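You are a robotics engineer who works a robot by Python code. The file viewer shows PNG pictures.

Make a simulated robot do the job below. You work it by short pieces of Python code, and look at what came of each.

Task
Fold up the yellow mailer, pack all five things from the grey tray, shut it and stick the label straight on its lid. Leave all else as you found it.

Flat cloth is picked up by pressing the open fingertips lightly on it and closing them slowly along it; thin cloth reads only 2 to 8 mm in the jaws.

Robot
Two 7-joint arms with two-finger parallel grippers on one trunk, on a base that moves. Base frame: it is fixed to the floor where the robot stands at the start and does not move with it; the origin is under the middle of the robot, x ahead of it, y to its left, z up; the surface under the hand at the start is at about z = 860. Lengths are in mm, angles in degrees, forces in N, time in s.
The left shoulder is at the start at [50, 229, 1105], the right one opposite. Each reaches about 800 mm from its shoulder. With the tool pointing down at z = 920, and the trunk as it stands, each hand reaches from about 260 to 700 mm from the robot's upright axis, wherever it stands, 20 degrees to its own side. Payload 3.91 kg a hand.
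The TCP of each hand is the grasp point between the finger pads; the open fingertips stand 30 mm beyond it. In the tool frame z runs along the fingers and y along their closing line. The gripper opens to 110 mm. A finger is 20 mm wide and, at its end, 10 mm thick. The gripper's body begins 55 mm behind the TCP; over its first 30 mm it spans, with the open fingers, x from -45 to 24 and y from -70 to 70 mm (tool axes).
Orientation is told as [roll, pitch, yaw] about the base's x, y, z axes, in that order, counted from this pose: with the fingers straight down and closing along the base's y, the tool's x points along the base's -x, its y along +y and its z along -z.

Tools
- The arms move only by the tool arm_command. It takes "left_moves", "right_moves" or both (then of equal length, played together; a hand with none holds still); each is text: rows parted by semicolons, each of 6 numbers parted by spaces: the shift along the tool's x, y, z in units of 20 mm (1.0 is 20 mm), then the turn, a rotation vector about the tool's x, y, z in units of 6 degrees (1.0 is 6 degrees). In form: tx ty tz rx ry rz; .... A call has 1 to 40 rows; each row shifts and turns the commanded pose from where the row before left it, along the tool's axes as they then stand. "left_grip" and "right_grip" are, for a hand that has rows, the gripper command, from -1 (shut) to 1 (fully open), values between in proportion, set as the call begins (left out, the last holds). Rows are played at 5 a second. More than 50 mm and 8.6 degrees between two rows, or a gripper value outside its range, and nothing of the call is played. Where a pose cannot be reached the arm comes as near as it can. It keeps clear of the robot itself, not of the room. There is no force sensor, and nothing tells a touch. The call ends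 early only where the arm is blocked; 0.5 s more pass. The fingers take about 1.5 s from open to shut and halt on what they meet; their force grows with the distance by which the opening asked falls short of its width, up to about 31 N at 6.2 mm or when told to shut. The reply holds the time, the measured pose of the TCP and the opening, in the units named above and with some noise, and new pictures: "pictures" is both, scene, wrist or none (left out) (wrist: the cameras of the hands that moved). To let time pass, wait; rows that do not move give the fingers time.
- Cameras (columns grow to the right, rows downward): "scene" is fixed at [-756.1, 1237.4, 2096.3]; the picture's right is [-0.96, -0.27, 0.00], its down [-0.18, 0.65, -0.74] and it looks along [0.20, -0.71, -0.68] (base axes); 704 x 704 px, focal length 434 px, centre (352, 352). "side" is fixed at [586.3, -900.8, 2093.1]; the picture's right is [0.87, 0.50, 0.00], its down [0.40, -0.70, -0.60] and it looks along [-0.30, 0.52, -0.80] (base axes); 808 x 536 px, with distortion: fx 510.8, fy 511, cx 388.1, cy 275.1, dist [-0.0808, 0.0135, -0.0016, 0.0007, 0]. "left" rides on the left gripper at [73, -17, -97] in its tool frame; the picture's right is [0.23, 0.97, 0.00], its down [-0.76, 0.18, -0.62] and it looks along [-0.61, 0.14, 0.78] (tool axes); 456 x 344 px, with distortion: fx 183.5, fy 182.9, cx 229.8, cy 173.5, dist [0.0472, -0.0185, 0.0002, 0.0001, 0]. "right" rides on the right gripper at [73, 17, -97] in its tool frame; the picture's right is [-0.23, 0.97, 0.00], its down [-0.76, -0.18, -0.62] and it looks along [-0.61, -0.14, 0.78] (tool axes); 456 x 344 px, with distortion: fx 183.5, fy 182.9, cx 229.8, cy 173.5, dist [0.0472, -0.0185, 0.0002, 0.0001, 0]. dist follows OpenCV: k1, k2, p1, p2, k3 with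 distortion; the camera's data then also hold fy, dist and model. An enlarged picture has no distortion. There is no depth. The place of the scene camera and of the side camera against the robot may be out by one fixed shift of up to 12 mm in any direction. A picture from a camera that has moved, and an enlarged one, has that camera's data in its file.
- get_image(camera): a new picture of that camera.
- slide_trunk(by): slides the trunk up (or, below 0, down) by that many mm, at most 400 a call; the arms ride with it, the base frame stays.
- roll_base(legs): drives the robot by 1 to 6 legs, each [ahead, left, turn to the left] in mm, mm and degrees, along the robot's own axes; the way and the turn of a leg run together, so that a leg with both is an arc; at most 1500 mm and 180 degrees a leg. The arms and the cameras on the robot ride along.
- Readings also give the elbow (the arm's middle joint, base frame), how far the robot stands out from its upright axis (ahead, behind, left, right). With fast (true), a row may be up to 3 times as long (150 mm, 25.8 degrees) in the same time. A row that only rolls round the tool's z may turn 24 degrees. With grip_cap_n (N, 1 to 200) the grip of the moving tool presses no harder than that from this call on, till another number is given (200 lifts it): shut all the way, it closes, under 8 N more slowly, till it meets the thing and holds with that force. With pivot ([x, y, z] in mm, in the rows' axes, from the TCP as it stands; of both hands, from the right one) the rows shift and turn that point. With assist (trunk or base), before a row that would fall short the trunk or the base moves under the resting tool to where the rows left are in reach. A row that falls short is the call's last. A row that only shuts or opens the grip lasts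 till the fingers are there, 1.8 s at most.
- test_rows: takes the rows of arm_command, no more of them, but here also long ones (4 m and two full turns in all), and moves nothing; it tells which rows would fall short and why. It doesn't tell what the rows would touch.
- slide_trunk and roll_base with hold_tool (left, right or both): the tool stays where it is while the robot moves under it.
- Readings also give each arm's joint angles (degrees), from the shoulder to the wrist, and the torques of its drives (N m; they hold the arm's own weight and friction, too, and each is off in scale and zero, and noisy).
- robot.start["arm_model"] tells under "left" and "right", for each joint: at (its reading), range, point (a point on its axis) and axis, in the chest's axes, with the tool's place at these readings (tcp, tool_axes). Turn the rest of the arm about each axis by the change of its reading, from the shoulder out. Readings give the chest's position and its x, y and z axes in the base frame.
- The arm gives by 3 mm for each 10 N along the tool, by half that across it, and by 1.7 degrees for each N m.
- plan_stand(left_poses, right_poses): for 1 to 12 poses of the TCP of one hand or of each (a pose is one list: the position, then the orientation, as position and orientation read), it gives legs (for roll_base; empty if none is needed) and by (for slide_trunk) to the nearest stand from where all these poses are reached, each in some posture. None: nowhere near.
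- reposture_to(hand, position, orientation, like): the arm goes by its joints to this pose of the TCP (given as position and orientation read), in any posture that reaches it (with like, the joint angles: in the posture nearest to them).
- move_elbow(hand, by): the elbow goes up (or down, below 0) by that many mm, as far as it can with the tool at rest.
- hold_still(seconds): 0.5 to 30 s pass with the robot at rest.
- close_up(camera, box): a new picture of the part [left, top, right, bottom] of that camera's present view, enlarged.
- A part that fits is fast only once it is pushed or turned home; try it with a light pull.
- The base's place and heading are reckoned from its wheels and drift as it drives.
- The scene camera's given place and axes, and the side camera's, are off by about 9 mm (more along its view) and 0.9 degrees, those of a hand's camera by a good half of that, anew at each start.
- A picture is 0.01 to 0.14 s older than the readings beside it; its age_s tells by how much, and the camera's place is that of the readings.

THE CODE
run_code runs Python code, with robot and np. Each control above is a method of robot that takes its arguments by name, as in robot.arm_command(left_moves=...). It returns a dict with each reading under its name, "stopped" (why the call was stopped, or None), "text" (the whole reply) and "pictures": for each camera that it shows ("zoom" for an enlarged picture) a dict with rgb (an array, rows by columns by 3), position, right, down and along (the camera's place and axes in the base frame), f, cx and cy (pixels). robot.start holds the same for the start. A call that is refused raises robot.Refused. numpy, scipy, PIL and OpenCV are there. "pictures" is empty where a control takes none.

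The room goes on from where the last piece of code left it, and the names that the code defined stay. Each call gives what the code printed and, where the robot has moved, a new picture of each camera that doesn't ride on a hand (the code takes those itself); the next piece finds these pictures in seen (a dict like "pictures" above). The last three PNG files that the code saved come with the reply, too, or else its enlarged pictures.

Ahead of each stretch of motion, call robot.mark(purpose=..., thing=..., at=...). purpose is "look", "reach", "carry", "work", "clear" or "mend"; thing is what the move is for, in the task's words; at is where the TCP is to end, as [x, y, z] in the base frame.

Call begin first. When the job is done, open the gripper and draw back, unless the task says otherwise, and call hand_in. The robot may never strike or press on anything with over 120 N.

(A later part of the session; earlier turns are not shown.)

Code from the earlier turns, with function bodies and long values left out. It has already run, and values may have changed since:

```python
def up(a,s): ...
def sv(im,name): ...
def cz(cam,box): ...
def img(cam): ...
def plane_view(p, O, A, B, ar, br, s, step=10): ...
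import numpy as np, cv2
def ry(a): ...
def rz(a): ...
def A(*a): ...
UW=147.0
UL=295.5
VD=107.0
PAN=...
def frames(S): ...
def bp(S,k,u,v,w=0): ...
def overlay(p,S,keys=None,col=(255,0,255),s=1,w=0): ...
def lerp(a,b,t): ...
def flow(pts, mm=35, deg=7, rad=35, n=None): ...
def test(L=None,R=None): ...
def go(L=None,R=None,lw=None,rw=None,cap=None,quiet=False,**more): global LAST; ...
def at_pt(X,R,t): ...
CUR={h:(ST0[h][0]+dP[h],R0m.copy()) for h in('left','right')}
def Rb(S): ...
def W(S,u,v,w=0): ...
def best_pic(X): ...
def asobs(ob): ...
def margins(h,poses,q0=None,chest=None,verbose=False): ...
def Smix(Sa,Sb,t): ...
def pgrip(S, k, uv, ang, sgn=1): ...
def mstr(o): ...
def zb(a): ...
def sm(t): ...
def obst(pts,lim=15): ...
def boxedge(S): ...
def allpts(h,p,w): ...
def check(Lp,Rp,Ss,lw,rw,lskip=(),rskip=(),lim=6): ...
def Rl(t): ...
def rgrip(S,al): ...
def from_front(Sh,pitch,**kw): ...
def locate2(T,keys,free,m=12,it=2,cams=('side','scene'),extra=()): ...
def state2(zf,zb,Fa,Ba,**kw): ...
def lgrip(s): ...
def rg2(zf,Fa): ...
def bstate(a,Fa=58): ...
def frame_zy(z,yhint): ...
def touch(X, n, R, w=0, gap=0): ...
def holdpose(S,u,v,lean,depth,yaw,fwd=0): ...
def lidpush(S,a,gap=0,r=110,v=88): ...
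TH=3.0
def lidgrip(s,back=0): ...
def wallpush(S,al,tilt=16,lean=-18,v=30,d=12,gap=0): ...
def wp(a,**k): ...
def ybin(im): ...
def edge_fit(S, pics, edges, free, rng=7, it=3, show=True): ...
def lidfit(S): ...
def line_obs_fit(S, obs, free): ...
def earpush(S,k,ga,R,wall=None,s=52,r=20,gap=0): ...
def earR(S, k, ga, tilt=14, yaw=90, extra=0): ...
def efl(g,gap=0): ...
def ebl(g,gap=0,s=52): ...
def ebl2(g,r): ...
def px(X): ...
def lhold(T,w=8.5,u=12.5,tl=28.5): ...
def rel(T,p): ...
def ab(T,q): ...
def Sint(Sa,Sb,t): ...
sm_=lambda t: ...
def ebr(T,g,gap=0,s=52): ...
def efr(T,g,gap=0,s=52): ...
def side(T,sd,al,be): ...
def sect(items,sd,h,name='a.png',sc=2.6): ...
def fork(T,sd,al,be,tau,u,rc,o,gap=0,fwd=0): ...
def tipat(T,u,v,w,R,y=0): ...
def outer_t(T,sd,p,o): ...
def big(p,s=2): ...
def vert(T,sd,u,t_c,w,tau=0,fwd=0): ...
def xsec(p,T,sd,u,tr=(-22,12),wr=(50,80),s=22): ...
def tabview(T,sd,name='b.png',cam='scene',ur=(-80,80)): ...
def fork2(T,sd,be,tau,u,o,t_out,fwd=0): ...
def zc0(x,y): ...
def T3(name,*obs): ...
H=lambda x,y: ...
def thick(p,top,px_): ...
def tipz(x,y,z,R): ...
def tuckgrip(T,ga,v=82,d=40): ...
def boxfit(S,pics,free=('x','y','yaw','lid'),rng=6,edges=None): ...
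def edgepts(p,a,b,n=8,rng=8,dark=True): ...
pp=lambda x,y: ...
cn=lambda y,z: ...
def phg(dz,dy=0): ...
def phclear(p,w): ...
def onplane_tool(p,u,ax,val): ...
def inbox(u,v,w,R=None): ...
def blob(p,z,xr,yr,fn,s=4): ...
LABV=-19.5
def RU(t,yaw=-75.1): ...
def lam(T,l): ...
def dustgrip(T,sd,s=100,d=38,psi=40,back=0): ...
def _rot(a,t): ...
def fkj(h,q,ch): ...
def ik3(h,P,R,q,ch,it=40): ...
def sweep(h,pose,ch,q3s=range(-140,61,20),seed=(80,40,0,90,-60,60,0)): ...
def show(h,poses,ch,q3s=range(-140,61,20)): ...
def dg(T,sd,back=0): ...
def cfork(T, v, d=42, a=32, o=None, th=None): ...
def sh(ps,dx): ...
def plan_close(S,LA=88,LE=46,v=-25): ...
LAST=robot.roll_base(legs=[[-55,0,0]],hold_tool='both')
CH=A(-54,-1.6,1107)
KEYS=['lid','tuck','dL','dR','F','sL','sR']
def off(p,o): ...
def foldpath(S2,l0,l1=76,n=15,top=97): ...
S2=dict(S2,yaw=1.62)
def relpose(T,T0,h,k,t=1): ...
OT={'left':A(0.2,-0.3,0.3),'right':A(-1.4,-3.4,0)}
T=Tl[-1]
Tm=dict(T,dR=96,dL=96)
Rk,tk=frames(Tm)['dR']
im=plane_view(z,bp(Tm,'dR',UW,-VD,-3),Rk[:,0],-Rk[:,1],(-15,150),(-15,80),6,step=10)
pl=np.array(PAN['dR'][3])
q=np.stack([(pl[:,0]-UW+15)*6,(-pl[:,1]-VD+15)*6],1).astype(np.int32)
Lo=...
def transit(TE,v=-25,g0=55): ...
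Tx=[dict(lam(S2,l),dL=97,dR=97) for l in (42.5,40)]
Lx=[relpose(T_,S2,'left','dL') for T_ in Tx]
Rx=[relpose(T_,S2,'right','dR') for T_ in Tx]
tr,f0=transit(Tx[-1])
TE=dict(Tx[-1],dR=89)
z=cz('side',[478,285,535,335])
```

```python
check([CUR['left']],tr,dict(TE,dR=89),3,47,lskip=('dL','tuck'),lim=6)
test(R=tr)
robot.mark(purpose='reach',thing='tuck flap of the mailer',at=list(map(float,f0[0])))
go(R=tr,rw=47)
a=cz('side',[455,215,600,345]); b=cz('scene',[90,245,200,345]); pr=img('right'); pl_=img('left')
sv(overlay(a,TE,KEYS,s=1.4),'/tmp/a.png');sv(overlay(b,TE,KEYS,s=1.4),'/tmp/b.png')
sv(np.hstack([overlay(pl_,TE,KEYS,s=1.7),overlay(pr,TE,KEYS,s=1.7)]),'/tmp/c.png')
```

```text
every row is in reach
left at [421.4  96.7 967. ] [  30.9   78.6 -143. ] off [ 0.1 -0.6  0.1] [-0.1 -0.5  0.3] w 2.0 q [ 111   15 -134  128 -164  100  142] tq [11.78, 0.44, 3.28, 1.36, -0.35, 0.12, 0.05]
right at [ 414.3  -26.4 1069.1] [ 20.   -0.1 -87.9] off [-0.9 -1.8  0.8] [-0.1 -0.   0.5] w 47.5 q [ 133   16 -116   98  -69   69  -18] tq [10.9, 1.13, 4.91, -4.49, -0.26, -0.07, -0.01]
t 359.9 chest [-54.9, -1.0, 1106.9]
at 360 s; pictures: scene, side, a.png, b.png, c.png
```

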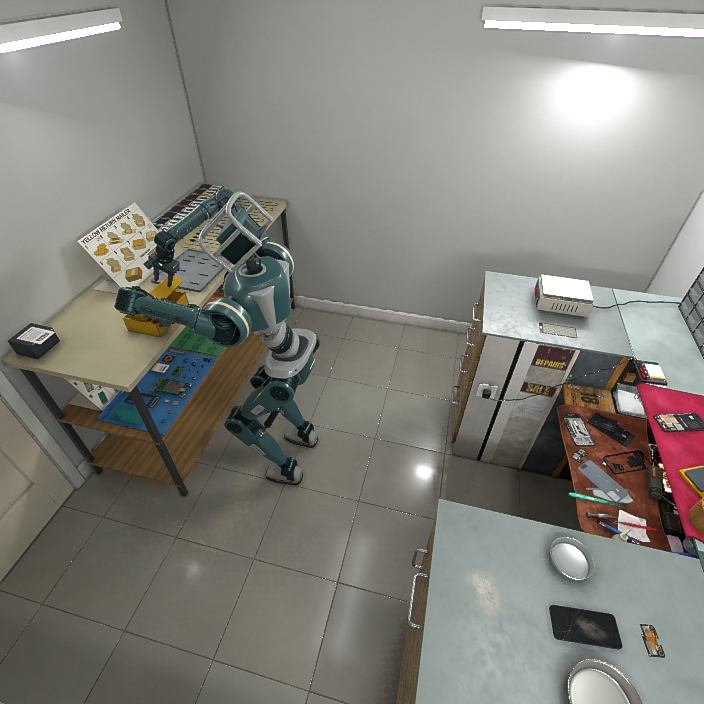

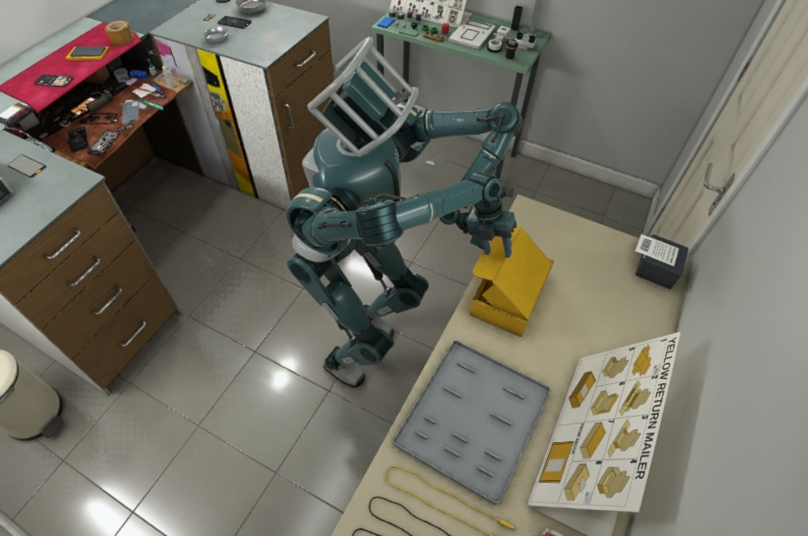

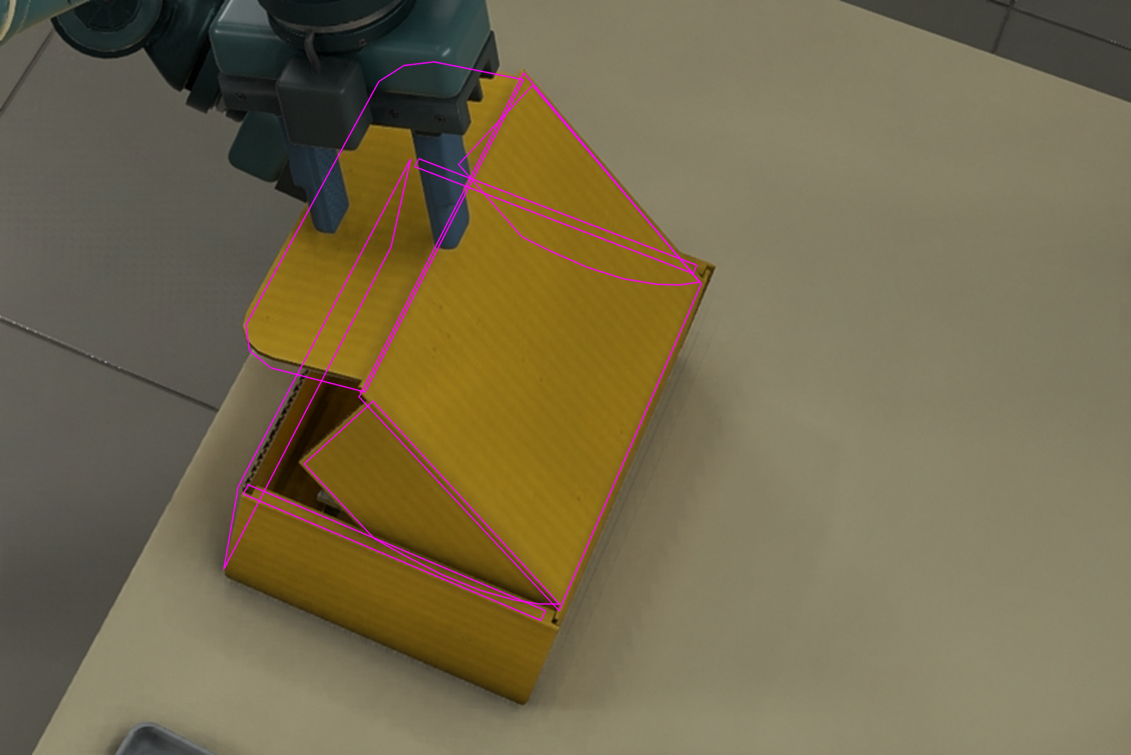

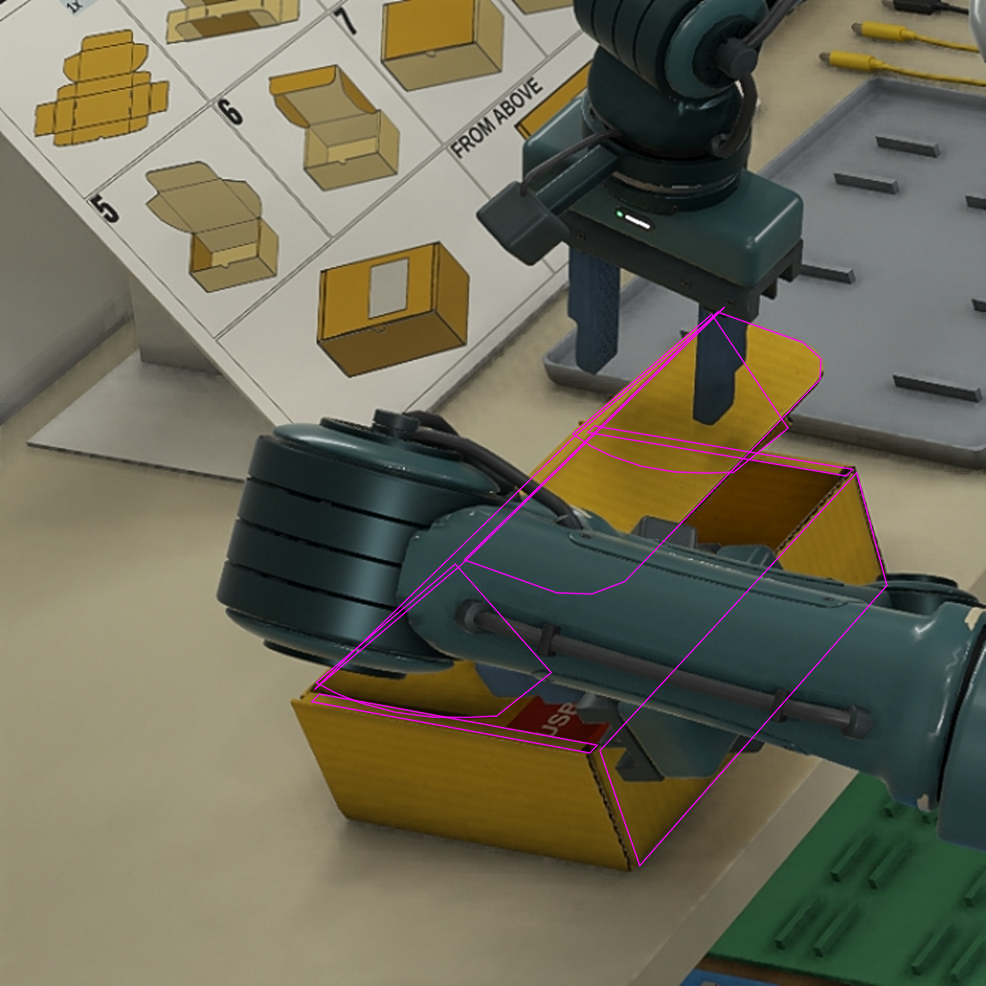

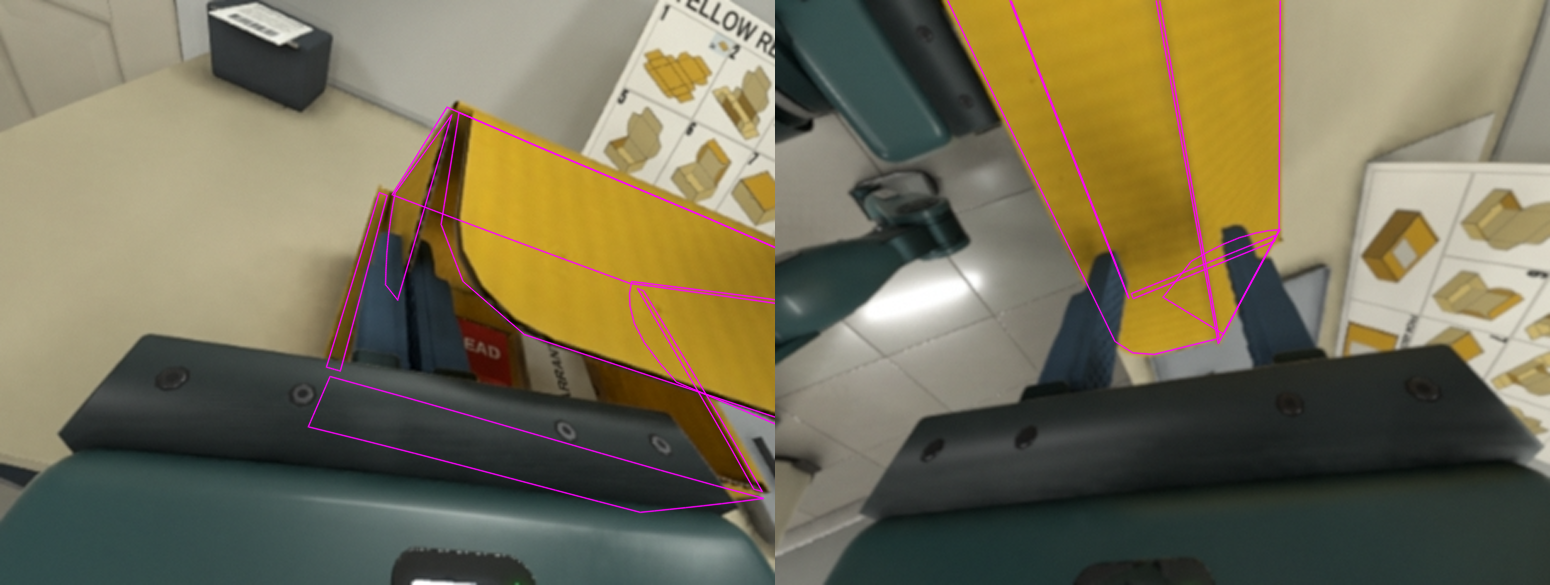

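```python
PAN['tuck']=PAN['tuck'][:3]+([(295.5,-101),(295.5,101),(340,101),(353,95),(360.5,81),(360.5,-81),(353,-95),(340,-101)],)
E2=[('oR',3,0),('oL',3,0),('oR',2,3),('oR',0,1),('oL',0,1),('oL',2,3),('B',0,1),('F',0,1),('lid',1,2),('lid',0,1),('lid',3,0),('lid',2,3),('tuck',4,5),('tuck',1,2),('tuck',7,0)]
Sa=edge_fit(TE,[a,b],E2,('x','y','yaw','lid','tuck'),rng=6)
Sb=edge_fit(TE,[pr,pl_],E2,('x','y','yaw','lid','tuck'),rng=6)
Sc=edge_fit(TE,[a,b,pr,pl_],E2,('x','y','yaw','lid','tuck'),rng=6)
print(TE['lid'])
sv(overlay(a,Sa,KEYS+['oR','oL'],s=1.4,w=-3),'/tmp/a.png');sv(overlay(b,Sa,KEYS+['oR','oL'],s=1.4,w=-3),'/tmp/b.png')
```

```text
{'x': 480.9, 'y': -0.2, 'yaw': 1.5, 'lid': 55.4, 'tuck': 44.8} n 75 rms 1.5
{'x': 475.5, 'y': -1.4, 'yaw': 1.6, 'lid': 52.5, 'tuck': 55.7} n 41 rms 1.22
{'x': 480.9, 'y': -1.1, 'yaw': 1.5, 'lid': 55.2, 'tuck': 45.0} n 112 rms 1.65
53.078954687723424
at 360 s; pictures: a.png, b.png
```

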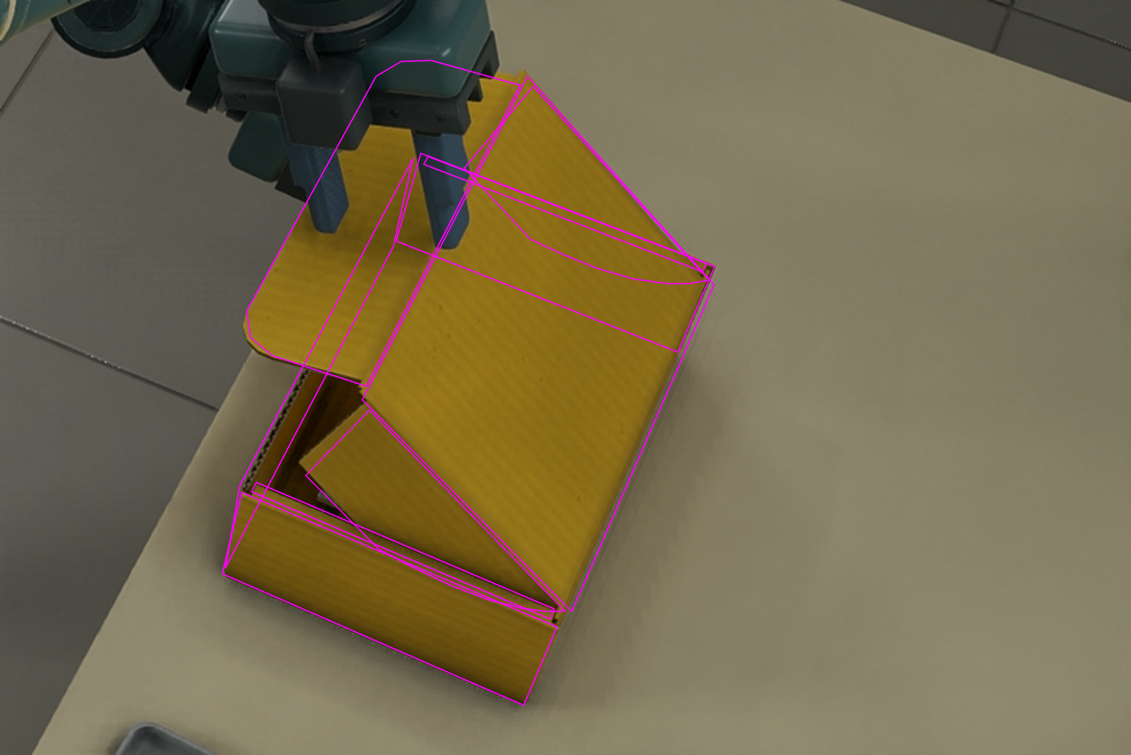

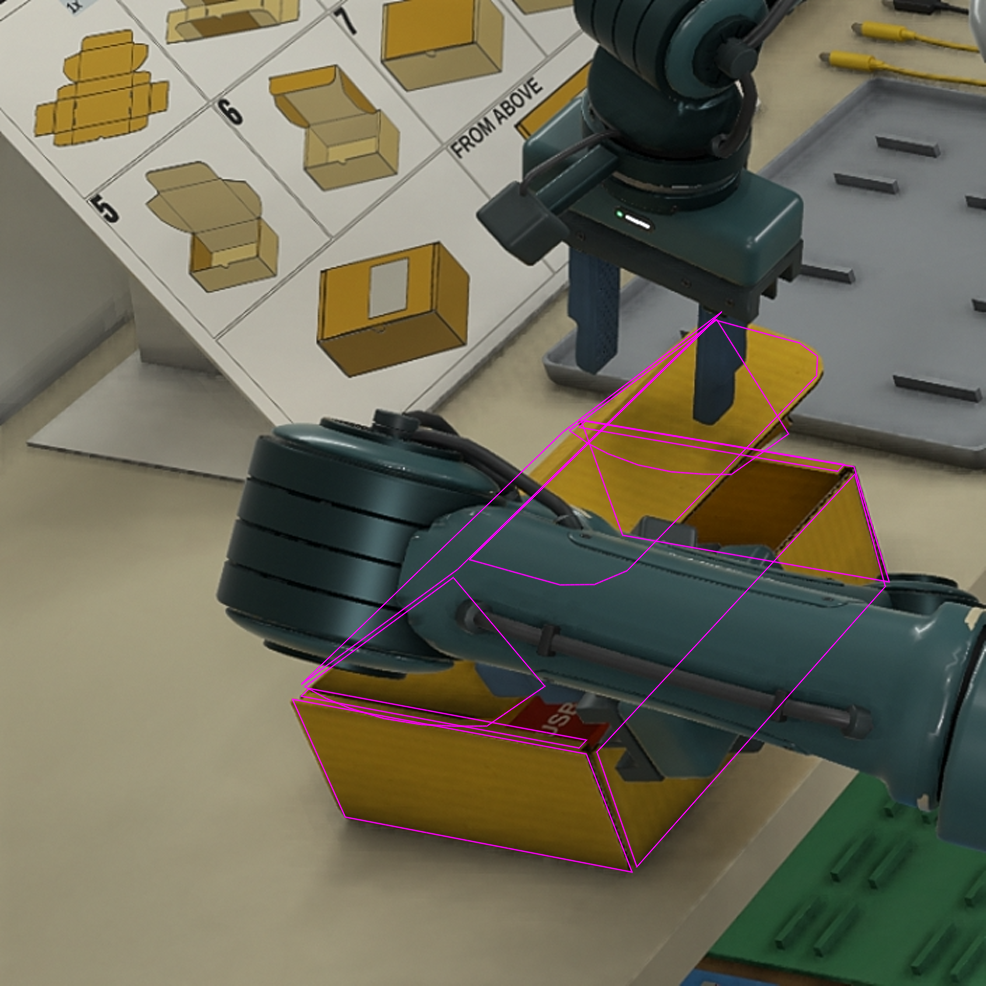

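```python
S3=lam(dict(TE,x=480.3,y=-0.8,yaw=1.55,B=89.5,tuck=51,dR=89),40)
OT['right']=A(-1,-2,0.8)
from scipy.optimize import brentq
def backgap(T,p,o):
    Rl,tl=frames(T)['lid']; q=(np.array([p[0]+p[1]@A(0,o/2+e,30) for e in (0,10)])-tl)@Rl
    return (-(q[:,2]+TH)).min(), UL-q[0,0]
def forkp(T,v=-25,d=43,o=47,gap=0.5):
    f=lambda th: backgap(T,cfork(T,v,d=d,o=o,th=th)[0],o)[0]-gap
    th=brentq(f,-10,70); p=cfork(T,v,d=d,o=o,th=th)[0]
    return p,th,backgap(T,p,o)[1]
for l,g in ((40,55),(40,64),(40,75),(39.5,85),(39,95),(38,106),(30,106),(21,106)):
    p,th,a_=forkp(dict(lam(S3,l),tuck=g)); print(l,g,round(th,1),round(a_,1),p[0].round(1))
P1=[off(cfork(dict(S3,tuck=g),-25,d=43,o=47,th=21)[0],OT['right']) for g in (50,57,64)]
check([CUR['left']],P1,[dict(S3,tuck=g) for g in (50,57,64)],3,47,lskip=('dL',),lim=5)
Pl,Rl=CUR['left']
Lo=[(Pl-Rl[:,2]*16,Rl),(Pl-Rl[:,2]*31,ry(1)@Rl),(Pl-Rl[:,2]*38+A(0,25,4),ry(3)@Rl),(Pl-Rl[:,2]*38+A(0,62,10),ry(4)@Rl),(Pl-Rl[:,2]*25+A(5,100,14),ry(4)@Rl)]
check(Lo,[P1[-1]],dict(S3,tuck=64,dL=89),22,47,rskip=('tuck','lid'),lim=6)
test([CUR['left']]*3+Lo,P1)
```

```text
40 55 10.7 3.9 [ 419.5  -27.5 1051.2]
40 64 18.3 4.5 [ 416.9  -27.5 1046.8]
40 75 26.6 6.1 [ 415.3  -27.6 1041. ]
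Traceback (most recent call last):
  File "code180", line 12, in <module>
    p,th,a_=forkp(dict(lam(S3,l),tuck=g)); print(l,g,round(th,1),round(a_,1),p[0].round(1))
            ~~~~~^^^^^^^^^^^^^^^^^^^^^^^^
  File "code180", line 9, in forkp
    th=brentq(f,-10,70); p=cfork(T,v,d=d,o=o,th=th)[0]
ValueError: f(a) and f(b) must have different signs
at 360 s; pictures: none, as the robot has not moved
```

```python
def forkp(T,v=-25,d=43,o=47,gap=0.5):
    f=lambda th: backgap(T,cfork(T,v,d=d,o=o,th=th)[0],o)[0]-gap
    l=180-T['B']-T['lid']
    th=brentq(f,-10,90-l-3); p=cfork(T,v,d=d,o=o,th=th)[0]
    return p,th,backgap(T,p,o)[1]
for l,g in ((40,55),(40,64),(40,75),(39.5,85),(39,95),(38,106),(30,106),(21,106)):
    p,th,a_=forkp(dict(lam(S3,l),tuck=g)); print(l,g,round(th,1),round(a_,1),p[0].round(1))
P1=[off(cfork(dict(S3,tuck=g),-25,d=43,o=47,th=21)[0],OT['right']) for g in (50,57,64)]
check([CUR['left']],P1,[dict(S3,tuck=g) for g in (50,57,64)],3,47,lskip=('dL',),lim=5)
Pl,Rl=CUR['left']
Lo=[(Pl-Rl[:,2]*16,Rl),(Pl-Rl[:,2]*31,ry(1)@Rl),(Pl-Rl[:,2]*38+A(0,25,4),ry(3)@Rl),(Pl-Rl[:,2]*38+A(0,62,10),ry(4)@Rl),(Pl-Rl[:,2]*25+A(5,100,14),ry(4)@Rl)]
check(Lo,[P1[-1]],dict(S3,tuck=64,dL=89),22,47,rskip=('tuck','lid'),lim=6)
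test([CUR['left']]*3+Lo,P1)
```

```text
40 55 10.7 3.9 [ 419.5  -27.5 1051.2]
40 64 18.3 4.5 [ 416.9  -27.5 1046.8]
40 75 26.6 6.1 [ 415.3  -27.6 1041. ]
39.5 85 32.5 9.3 [ 415.5  -27.6 1034.4]
39 95 34.1 15.9 [ 419.6  -27.5 1028.3]
38 106 30.6 27.6 [ 428.1  -27.2 1021.5]
30 106 38.6 27.6 [ 416.8  -27.5 1002.6]
21 106 47.6 27.6 [407.5 -27.8 979.7]
0 [('r', [('f-', 'tuck', -1.0)], [])]
1 [('l', [('body', 'tuck', 2.2)], []), ('r', [('f-', 'tuck', -1.1), ('f+', 'lid', 4.9)], [])]
2 [('r', [('f-', 'tuck', -1.2), ('f+', 'lid', 1.7), ('f+', 'tuck', 4.6)], [])]
0 [('l', [('f-', 'dL', 0.6)], [])]
1 [('l', [('f-', 'dL', 5.2)], [])]
left hand would fall short: row 8 (row 8: joint 3, 5 at its end (1 is at the shoulder); short by 24.0 mm and 0.0 degrees; another posture of the arm reaches the last pose; with assist the robot looks for a place from which the rows are in reach)
at 360 s; pictures: scene, side
```

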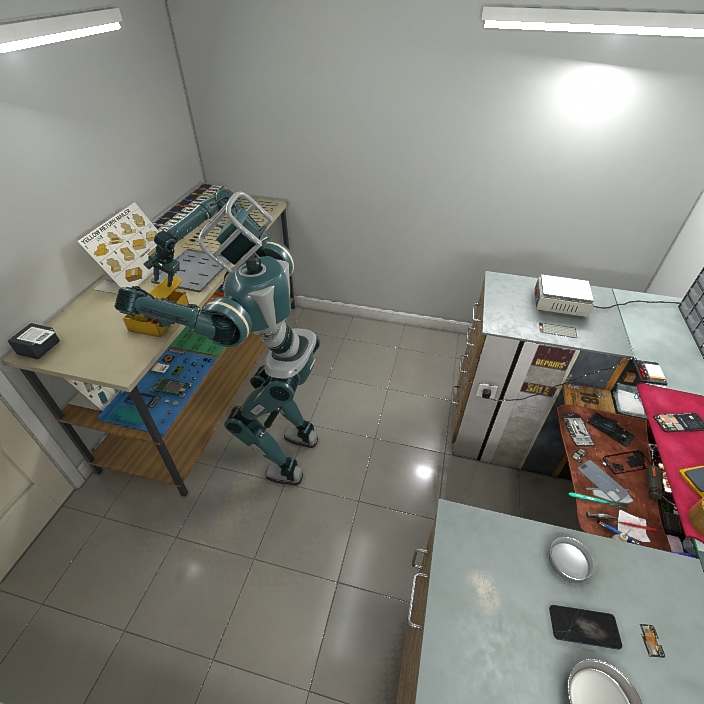

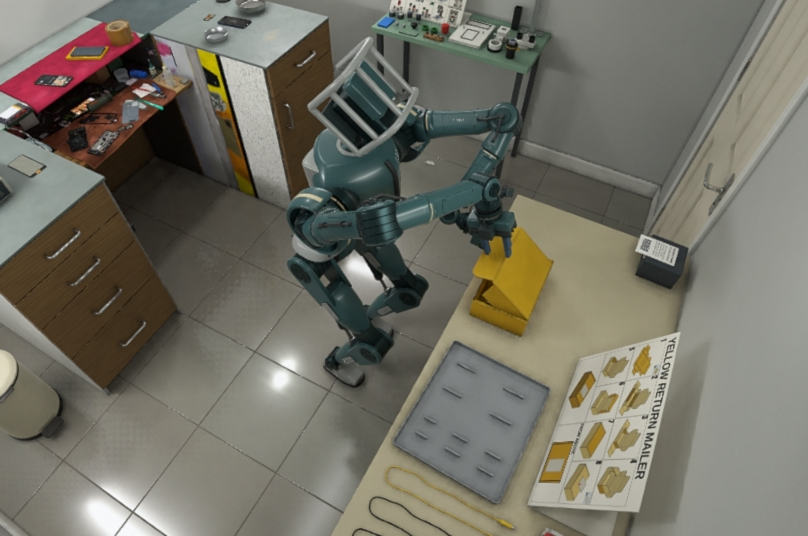

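```python
ds=cz('side',[625,222,700,292]); dc=cz('scene',[2,312,72,372]); dl=cz('left',[105,0,215,80])
sv(up(ds['rgb'],1.4),'/tmp/a.png'); sv(up(dc['rgb'],1.4),'/tmp/b.png'); sv(up(dl['rgb'],2),'/tmp/c.png'); print(ds['rgb'].shape,dc['rgb'].shape,dl['rgb'].shape)
```

```text
(539, 808, 3) (704, 704, 3) (347, 456, 3)
at 360 s; pictures: a.png, b.png, c.png
```

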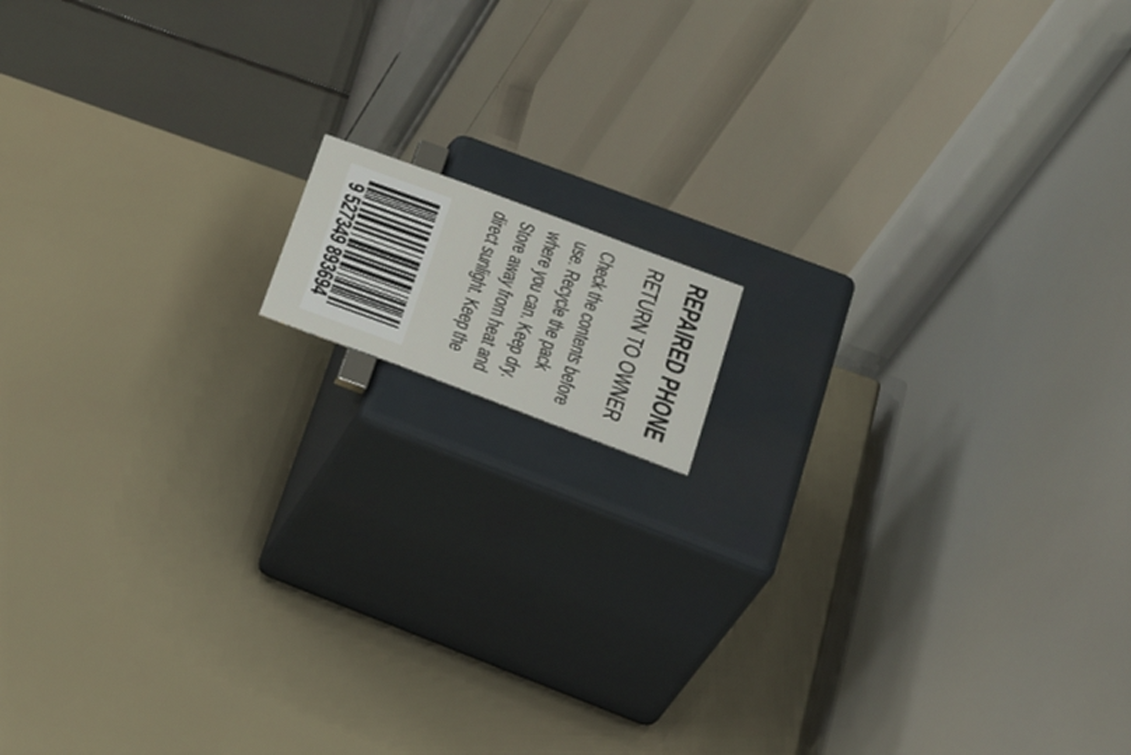

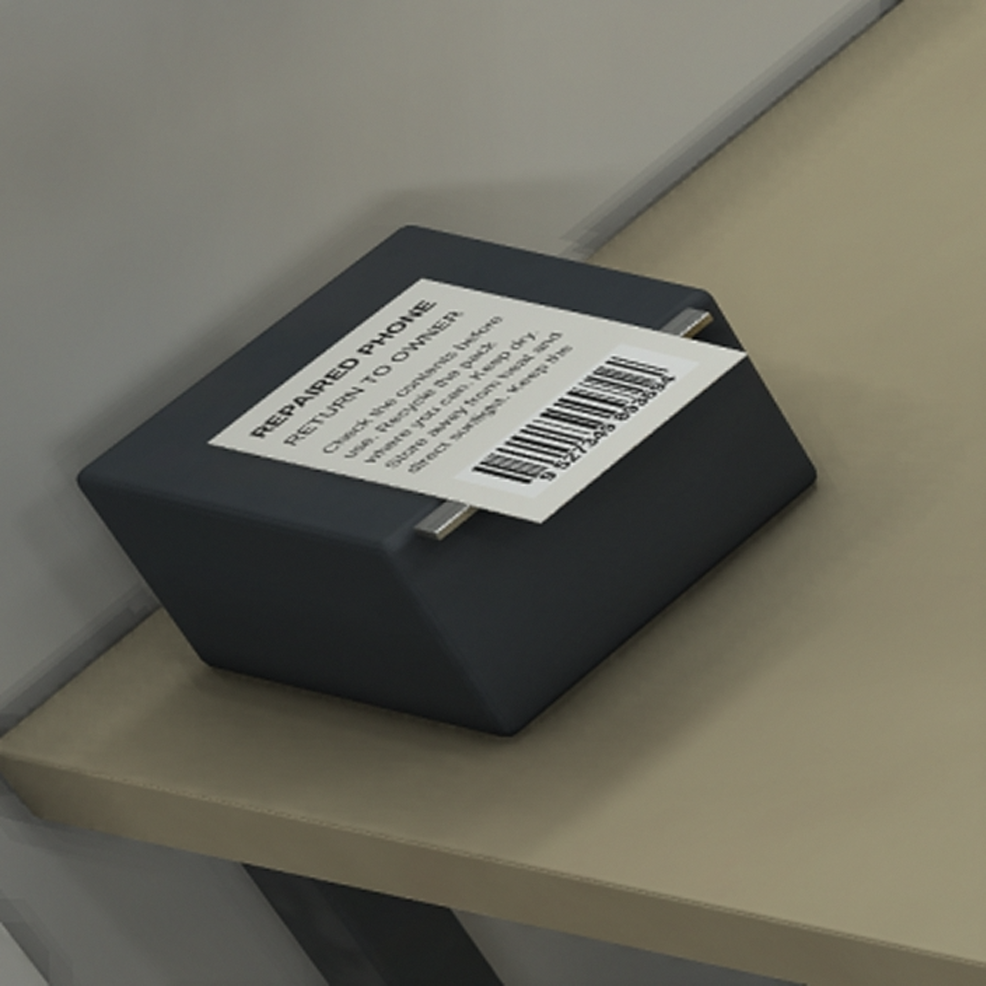

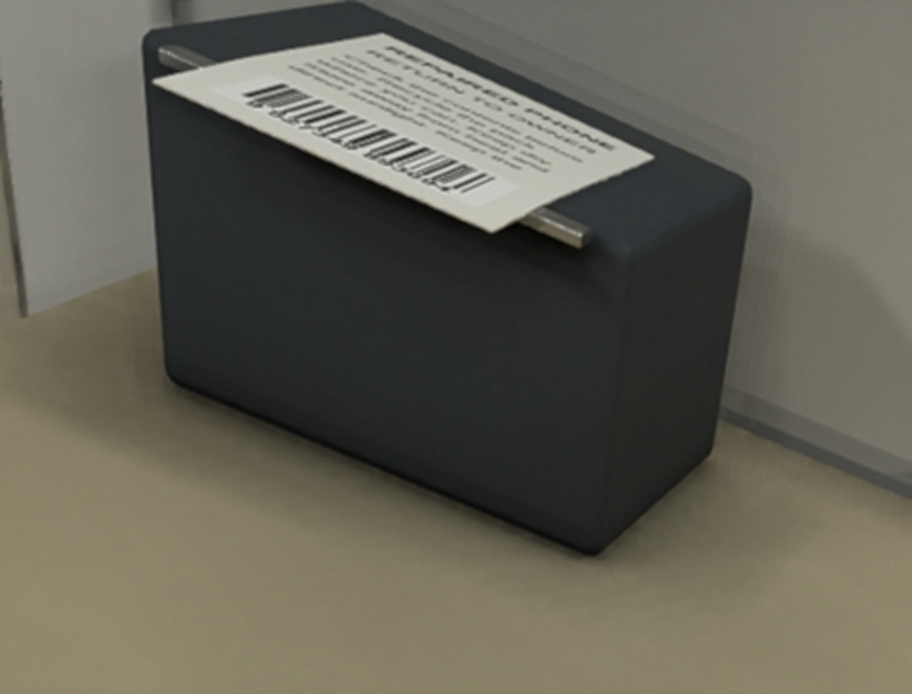

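```python
f14=lambda u,v:(u/1.4,v/1.4); f2=lambda u,v:(u/2,v/2)
LC={}
for n,s_,c_,l_ in (('near left',(325,134),(541,523),(152,81)),('near right',(259,315),(748,354),(491,233)),('far right',(688,475),(421,279),(655,157)),('far left',(743,287),(207,443),(382,33)),('bar right front top',(335,378),(711,315),(580,237)),('bar left front top',(418,142),(437,533),(160,49))):
    X=T3(n+' 2v',(ds,f14(*s_)),(dc,f14(*c_))); LC[n]=T3(n+' 3v',(ds,f14(*s_)),(dc,f14(*c_)),(dl,f2(*l_)))
c=np.array([LC[k] for k in ('near left','near right','far right','far left')])
print([np.linalg.norm(c[i]-c[i-1]).round(1) for i in range(4)], np.degrees(np.arctan2(*(c[2]+c[3]-c[0]-c[1])[1::-1])))
```

```text
near left 2v [755.  351.3 934. ] [0.1 0.1]
near left 3v [755.5 350.7 933.5] [0.9 0.2 1. ]
near right 2v [755.  275.6 933.8] [0.1 0.1]
near right 3v [755.3 275.  933.3] [0.9 0.3 1. ]
far right 2v [868.7 275.7 934.8] [0. 0.]
far right 3v [869.1 274.9 934.4] [1.  0.6 1.3]
far left 2v [868.7 351.1 934.9] [0.1 0.1]
far left 3v [869.1 350.5 934.4] [0.9 0.5 1.1]
bar right front top 2v [778.5 264.  933.3] [0. 0.]
bar right front top 3v [778.9 263.2 933.1] [0.8 0.6 1.1]
bar left front top 2v [779.1 362.4 933.5] [0.5 0.5]
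bar left front top 3v [779.5 361.8 933.2] [0.8 0.7 0.9]
[np.float64(113.7), np.float64(75.8), np.float64(113.8), np.float64(75.6)] -0.09453988221075275
at 360 s; pictures: none, as the robot has not moved
```

```python
def RH(sg,yaw=0,pitch=0):
    # hand level, pointing ahead, closing up and down; camera to the left (sg=1) or right (-1)
    z=A(1,0,0); x=A(0,sg,0); return rz(yaw)@ry(pitch)@np.stack([x,np.cross(z,x),z],1)
LZ=933.7
for sg in (1,-1):
  for yw in (0,-12):
    Rk=RH(sg,yw); pick=at_pt(A(772,313,LZ),Rk,(0,0,30)); pre=(pick[0]-Rk[:,2]*50,Rk)
    Rp_=RH(sg,yw+1.5,7); place=at_pt(W(S3,-40,LABV,84),Rp_,(0,0,30))
    o3=(Pl-Rl[:,2]*36+A(0,58,14),ry(8)@Rl)
    m1=(A(470,245,990),lerp(o3,pre,0.35)[1]); m2=(A(600,300,955),lerp(o3,pre,0.85)[1])
    path=[Lo[0],Lo[1],Lo[2],o3,m1,m2,pre,pick,(pick[0]+A(-30,0,40),Rk),(A(520,170,990),Rk),(place[0]+A(0,0,30),Rp_),place]
    print(sg,yw,mstr(margins('left',path,chest=CH)))
    test(L=path)
print('pick'); show('left',[at_pt(A(772,313,LZ),RH(1),(0,0,30)),at_pt(W(S3,-40,LABV,84),RH(1,1.5,7),(0,0,30))],CH)
```

```text
1 0 0/j5:1 0/j5:3 0/j5:2 0/j4:2 25/j5:1 0/j5:9 0/j2:18 0/j2:23 0/j2:14 24/j5:1 97/j2:1 89/j2:1 | [ -16.  -22.  -21.  116. -163.   10.   47.]
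left hand would fall short: row 5, 6, 7, 8, 9, 10, 11, 12 (row 5: joint 3, 5 at its end (1 is at the shoulder); short by 91.0 mm and 22.0 degrees; another posture of the arm reaches the last pose; with assist the robot looks for a place from which the rows are in reach)
1 -12 0/j5:1 0/j5:3 0/j5:2 0/j4:2 12/j5:1 0/j5:25 0/j2:32 0/j4:26 0/j2:28 0/j2:1 67/j2:1 59/j2:1 | [ -12.  -22.  -19.  120. -163.   25.   51.]
left hand would fall short: row 5, 6, 7, 8, 9, 10, 11, 12 (row 5: joint 3, 5 at its end (1 is at the shoulder); short by 92.0 mm and 22.0 degrees; another posture of the arm reaches the last pose; with assist the robot looks for a place from which the rows are in reach)
-1 0 0/j5:1 0/j5:3 0/j5:2 0/j4:2 29/j3:1 71/j3:1 74/j5:1 57/j3:1 80/j4:1 44/j3:1 0/j5:13 0/j5:11 | [ 110.   -9. -132.  114. -153.  101.   53.]
left hand would fall short: row 5, 6, 7, 8, 9, 10, 11 (row 5: joint 3, 5 at its end (1 is at the shoulder); short by 74.0 mm and 20.0 degrees; another posture of the arm reaches the last pose; with assist the robot looks for a place from which the rows are in reach)
-1 -12 0/j5:1 0/j5:3 0/j5:2 0/j4:2 43/j3:1 0/j5:1 0/j5:1 0/j5:1 0/j5:1 0/j5:1 67/j2:1 59/j2:1 | [ -12.  -22.  -19.  120. -163.   25. -129.]
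left hand would fall short: row 5, 6, 7, 8, 9, 10, 11 (row 5: joint 3, 5 at its end (1 is at the shoulder); short by 89.0 mm and 25.0 degrees; another posture of the arm reaches the last pose; with assist the robot looks for a place from which the rows are in reach)
pick
   q3:  [-140, -120, -100, -80, -60, -40, -20, 0, 20, 40, 60]
0  144   31 -100 | 135   27 -110 | 126   23 -119 | 118   18 -128 | 110   12 -138 | 104    6 -150 |-103    0   38 |-105    7   21 |-112   14    8 |-122   20   -3 |-131   26  -13 |
1 -141   92 -113 |-169  107 -146 | 165  106 -173 | 146   97  164 | 131   80  145 | 117   50  123 |      --       |      --       |      --       |-115   40  -72x|-115   32  -65x|
at 360 s; pictures: scene, side
```

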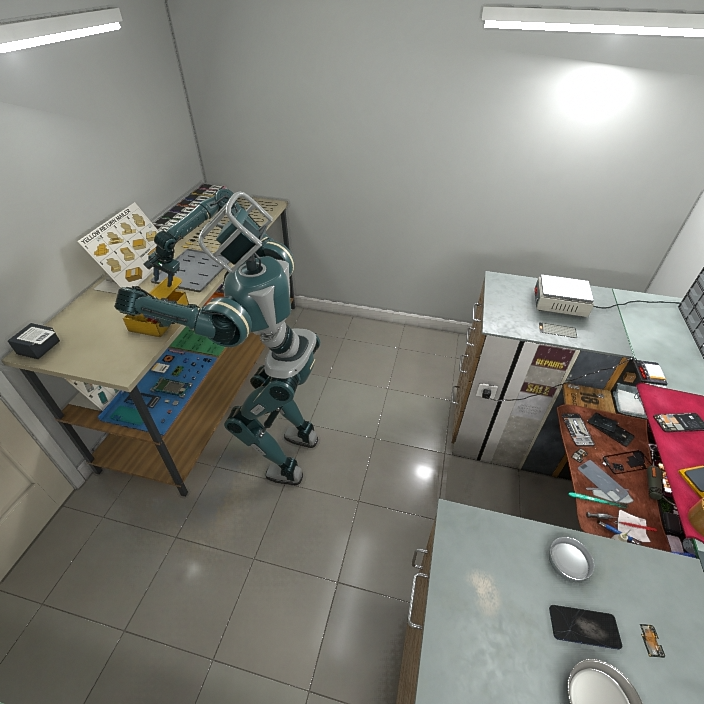

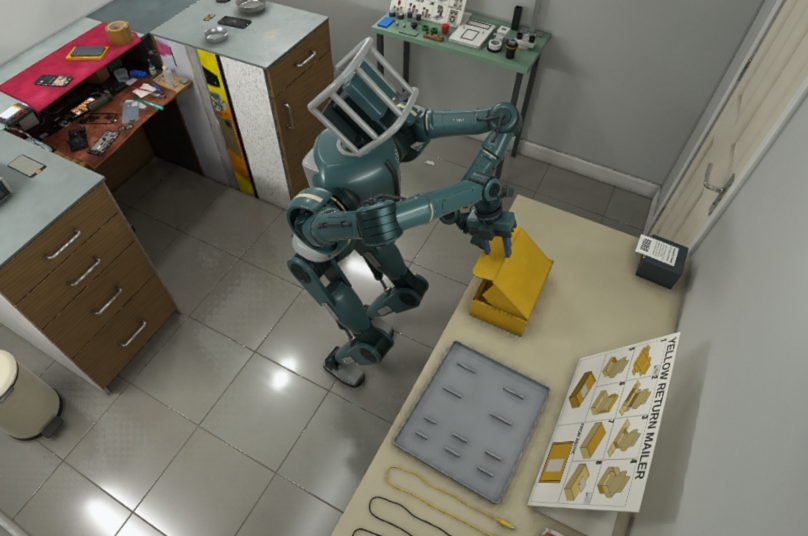

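```python
qnow=np.array(LAST['left_joint angles'],float)
o3=(Pl-Rl[:,2]*36+A(0,58,14),ry(8)@Rl)
qo=margins('left',[Lo[0],Lo[1],Lo[2],o3],chest=CH)[1]; print(qo.round())
Rk=RH(1,0); pick=at_pt(A(772,313,LZ),Rk,(0,0,30)); pre=(pick[0]-Rk[:,2]*55,Rk)
place=at_pt(W(S3,-40,LABV,84),RH(1,1.5,7),(0,0,30))
for q3 in (-60,-80,-100):
    qp,e,el=ik3('left',*pre,A(70,30,q3,50,-60,-25,45),CH); qq,e2,el2=ik3('left',*place,A(60,30,q3,115,-40,-85,-25),CH)
    print(q3,qp.round(),round(e,1),el.round(),qq.round(),round(e2,1),el2.round())
qp,e,el=ik3('left',*pre,A(70,30,-80,50,-60,-25,45),CH)
JP=[]
for t in np.linspace(0,1,11):
    p,r,_,Ps=fkj('left',qo+(qp-qo)*t,CH); JP.append((p,r)); print(round(t,1),p.round(),r[:,2].round(2),r[:,0].round(2),'wrist',Ps[5].round(),'minz',allpts('left',(p,r),22)[:,2].min().round())
check(JP,[P1[-1]],dict(S3,tuck=64,dL=89),22,47,rskip=('tuck','lid'),lim=10)
test(L=[Lo[0],Lo[1],Lo[2],o3]+JP[1:]+[pick,(pick[0]+A(-30,0,40),Rk),(A(520,170,990),Rk),(place[0]+A(0,0,30),place[1]),place])
```

```text
[ 121.   29. -136.  142. -159.   93.  138.]
-60 [ 55.  38. -60.  65. -40. -22.  14.] 0.0 [212. 403. 970.] [ 24.   2. -60. 114. -49. -80. -35.] 0.0 [133. 221. 828.]
-80 [ 66.  41. -80.  65. -41. -27.  30.] 0.0 [ 224.  414. 1008.] [ 48.  11. -80. 114. -33. -97. -15.] 0.0 [227. 265. 903.]
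-100 [  76.   41. -100.   65.  -39.  -33.   43.] 0.0 [ 236.  414. 1045.] [  71.   11. -100.  114.  -14. -107.    7.] 0.0 [ 286.  265. 1003.]
0.0 [386. 152. 987.] [ 0.95  0.09 -0.31] [0.3  0.12 0.95] wrist [ 206.  134. 1046.] minz 964.0
0.1 [399. 137. 938.] [ 0.83  0.08 -0.55] [0.55 0.09 0.83] wrist [ 242.  121. 1043.] minz 913.0
0.2 [404. 113. 900.] [ 0.67  0.   -0.75] [0.74 0.1  0.66] wrist [ 278.  112. 1042.] minz 870.0
0.3 [409.  81. 877.] [ 0.5  -0.15 -0.85] [0.87 0.13 0.48] wrist [ 314.  110. 1040.] minz 843.0
0.4 [421.  46. 874.] [ 0.37 -0.36 -0.86] [0.93 0.17 0.33] wrist [ 351.  115. 1036.] minz 836.0
0.5 [448.  19. 888.] [ 0.32 -0.58 -0.75] [0.94 0.24 0.22] wrist [ 387.  129. 1030.] minz 850.0
0.6 [494.  11. 913.] [ 0.39 -0.73 -0.56] [0.92 0.36 0.16] wrist [ 420.  150. 1020.] minz 878.0
0.7 [553.  35. 941.] [ 0.54 -0.77 -0.34] [0.84 0.54 0.12] wrist [ 450.  181. 1006.] minz 899.0
0.8 [616.  95. 959.] [ 0.75 -0.65 -0.15] [0.66 0.74 0.08] wrist [474. 218. 987.] minz 904.0
0.9 [666. 191. 958.] [ 0.93 -0.38 -0.02] [0.38 0.93 0.03] wrist [490. 263. 962.] minz 896.0
1.0 [687. 313. 934.] [ 1.  0. -0.] [-0.  1.  0.] wrist [497. 313. 934.] minz 872.0
1 [('l', [('f+', 'F', 0.8), ('f+', 'oL', 0.2), ('f+', 'sL', 2.2), ('f+', 'iL', 5.9), ('f+', 'eFL', 2.6)], [])]
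2 [('l', [('f-', 'oL', 7.1), ('f-', 'eFL', 9.6), ('f+', 'base', 9.6), ('f+', 'F', -1.5), ('f+', 'oL', 9.5), ('f+', 'iL', 3.7), ('f+', 'eFL', 7.0)], [])]
3 [('l', [('f-', 'base', -1.5), ('f-', 'F', -1.5), ('f-', 'oL', 0.6), ('f-', 'iL', -1.2), ('f-', 'eFL', -0.9), ('f+', 'base', -1.5), ('f+', 'F', -1.5), ('body', 'F', 1.0), ('body', 'tuck', 9.1), ('body', 'oL', -0.2), ('body', 'sL', 2.5), ('body', 'iL', 2.6), ('body', 'eFL', 2.7), ('wrist', 'tuck', 1.8), ('cam', 'lid', 3.1), ('cam', 'tuck', 7.0), ('cam', 'dL', -1.4)], [('table', np.float64(-16.5))])]
4 [('l', [('f-', 'base', -1.5), ('f-', 'F', -1.5), ('f+', 'base', -1.5), ('f+', 'F', -1.5), ('body', 'F', -1.5), ('body', 'oL', -1.4), ('body', 'sL', -0.7), ('body', 'iL', -0.9), ('body', 'eFL', -1.1), ('wrist', 'tuck', -0.5), ('wrist', 'dL', 3.5), ('cam', 'lid', -1.5), ('cam', 'dL', -1.2)], [('table', np.float64(-23.0))])]
5 [('l', [('f-', 'base', -1.5), ('f+', 'base', 7.8), ('body', 'F', -1.4), ('body', 'tuck', 4.1), ('body', 'oL', -1.5), ('body', 'sL', -0.2), ('body', 'iL', -1.2), ('body', 'eFL', -1.5), ('body', 'dL', -1.5), ('wrist', 'F', 3.3), ('wrist', 'lid', 0.7), ('wrist', 'tuck', -0.9), ('wrist', 'oL', 2.2), ('wrist', 'sL', 0.9), ('wrist', 'iL', 5.5), ('wrist', 'eFL', 6.1), ('wrist', 'dL', -1.2), ('cam', 'lid', -1.3), ('cam', 'dL', -1.2)], [('table', np.float64(-9.4))])]
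6 [('l', [('body', 'lid', -1.4), ('body', 'tuck', 3.6), ('body', 'oL', -1.3), ('body', 'sL', -0.2), ('body', 'iL', -1.3), ('body', 'eFL', -1.4), ('body', 'eBL', 0.9), ('body', 'dL', -1.4), ('wrist', 'lid', -1.3), ('wrist', 'tuck', -0.9), ('wrist', 'oL', 0.7), ('wrist', 'sL', -1.4), ('wrist', 'iL', 0.4), ('wrist', 'eFL', 5.4), ('wrist', 'dL', 0.8), ('cam', 'lid', -1.0), ('cam', 'sL', 9.7), ('cam', 'dL', -0.8)], [])]
7 [('l', [('f-', 'B', -1.5), ('f-', 'lid', -1.4), ('f+', 'B', 8.9), ('f+', 'lid', -0.2), ('body', 'lid', -1.5), ('body', 'oL', -1.5), ('body', 'sL', -1.1), ('body', 'iL', -1.3), ('body', 'eFL', 5.4), ('body', 'eBL', -1.5), ('body', 'dL', -1.4), ('wrist', 'lid', 1.0), ('wrist', 'oL', 2.2), ('wrist', 'sL', 1.6), ('wrist', 'iL', 5.9), ('wrist', 'dL', -1.4)], [])]
8 [('l', [('body', 'B', 3.5), ('body', 'lid', 2.1), ('body', 'oL', 2.0), ('body', 'sL', 1.2), ('body', 'iL', 2.7), ('body', 'eBL', 3.8), ('body', 'dL', 0.8)], [])]
every row is in reach
at 360 s; pictures: scene, side
```

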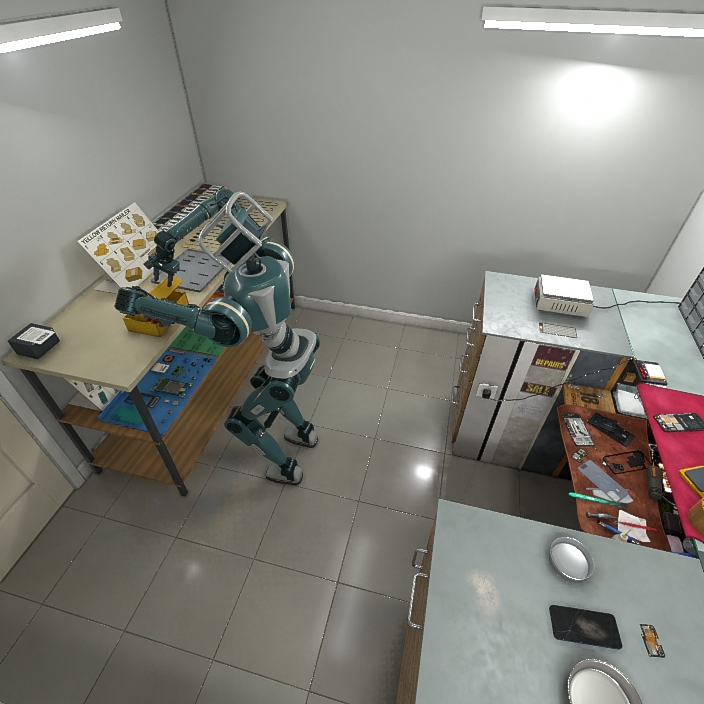

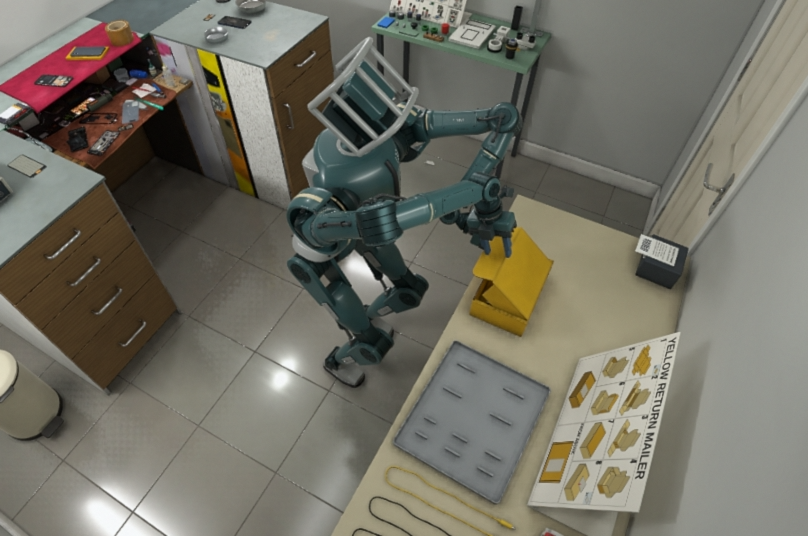

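```python
P1=[off(cfork(dict(S3,tuck=g),-25,d=43,o=47,th=21)[0],OT['right']) for g in (49,57)]
robot.mark(purpose='work',thing='tuck flap of the mailer',at=list(map(float,P1[-1][0])))
go(R=P1,quiet=True)
Lout=flow([CUR['left'],Lo[1],Lo[2],o3],mm=20,deg=5,rad=12)
check(Lout,[P1[-1]],dict(S3,tuck=58,dL=89),24,47,rskip=('tuck','lid'),lim=5); test(L=Lout)
robot.mark(purpose='clear',thing='left dust flap of the mailer',at=list(map(float,o3[0])))
go(L=[CUR['left']],lw=24,quiet=True)
go(L=Lout)
T=dict(S3,tuck=57,dL=89)
a=cz('side',[455,215,600,345]); b=cz('scene',[90,245,200,345]); pr=img('right'); pl_=img('left')
sv(overlay(a,T,KEYS,s=1.4),'/tmp/a.png');sv(up(b['rgb'],1.4),'/tmp/b.png')
sv(np.hstack([overlay(pl_,T,KEYS,s=1.7),overlay(pr,T,KEYS,s=1.7)]),'/tmp/c.png')
```

```text
0 [('l', [('f-', 'dL', 1.6)], [])]
every row is in reach
left at [386.9 149.8 987.4] [  15.1   71.2 -158.6] off [ 0.9 -2.2  0.1] [-0.1 -0.1 -0. ] w 24.3 q [ 120   29 -135  141 -159   93  137] tq [11.83, -0.19, 3.38, 1.13, -0.96, 0.94, 0.0]
right at [ 412.4  -29.1 1052.1] [ 20.6   0.1 -88. ] off [-1.9 -3.5 -0.1] [0.1 0.4 0.5] w 47.3 q [ 133   16 -118  100  -71   66  -16] tq [11.13, 1.47, 4.63, -4.25, -0.34, -0.05, 0.05]
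t 362.7 chest [-55.0, 0.8, 1106.6]
at 363 s; pictures: scene, side, a.png, b.png, c.png
```

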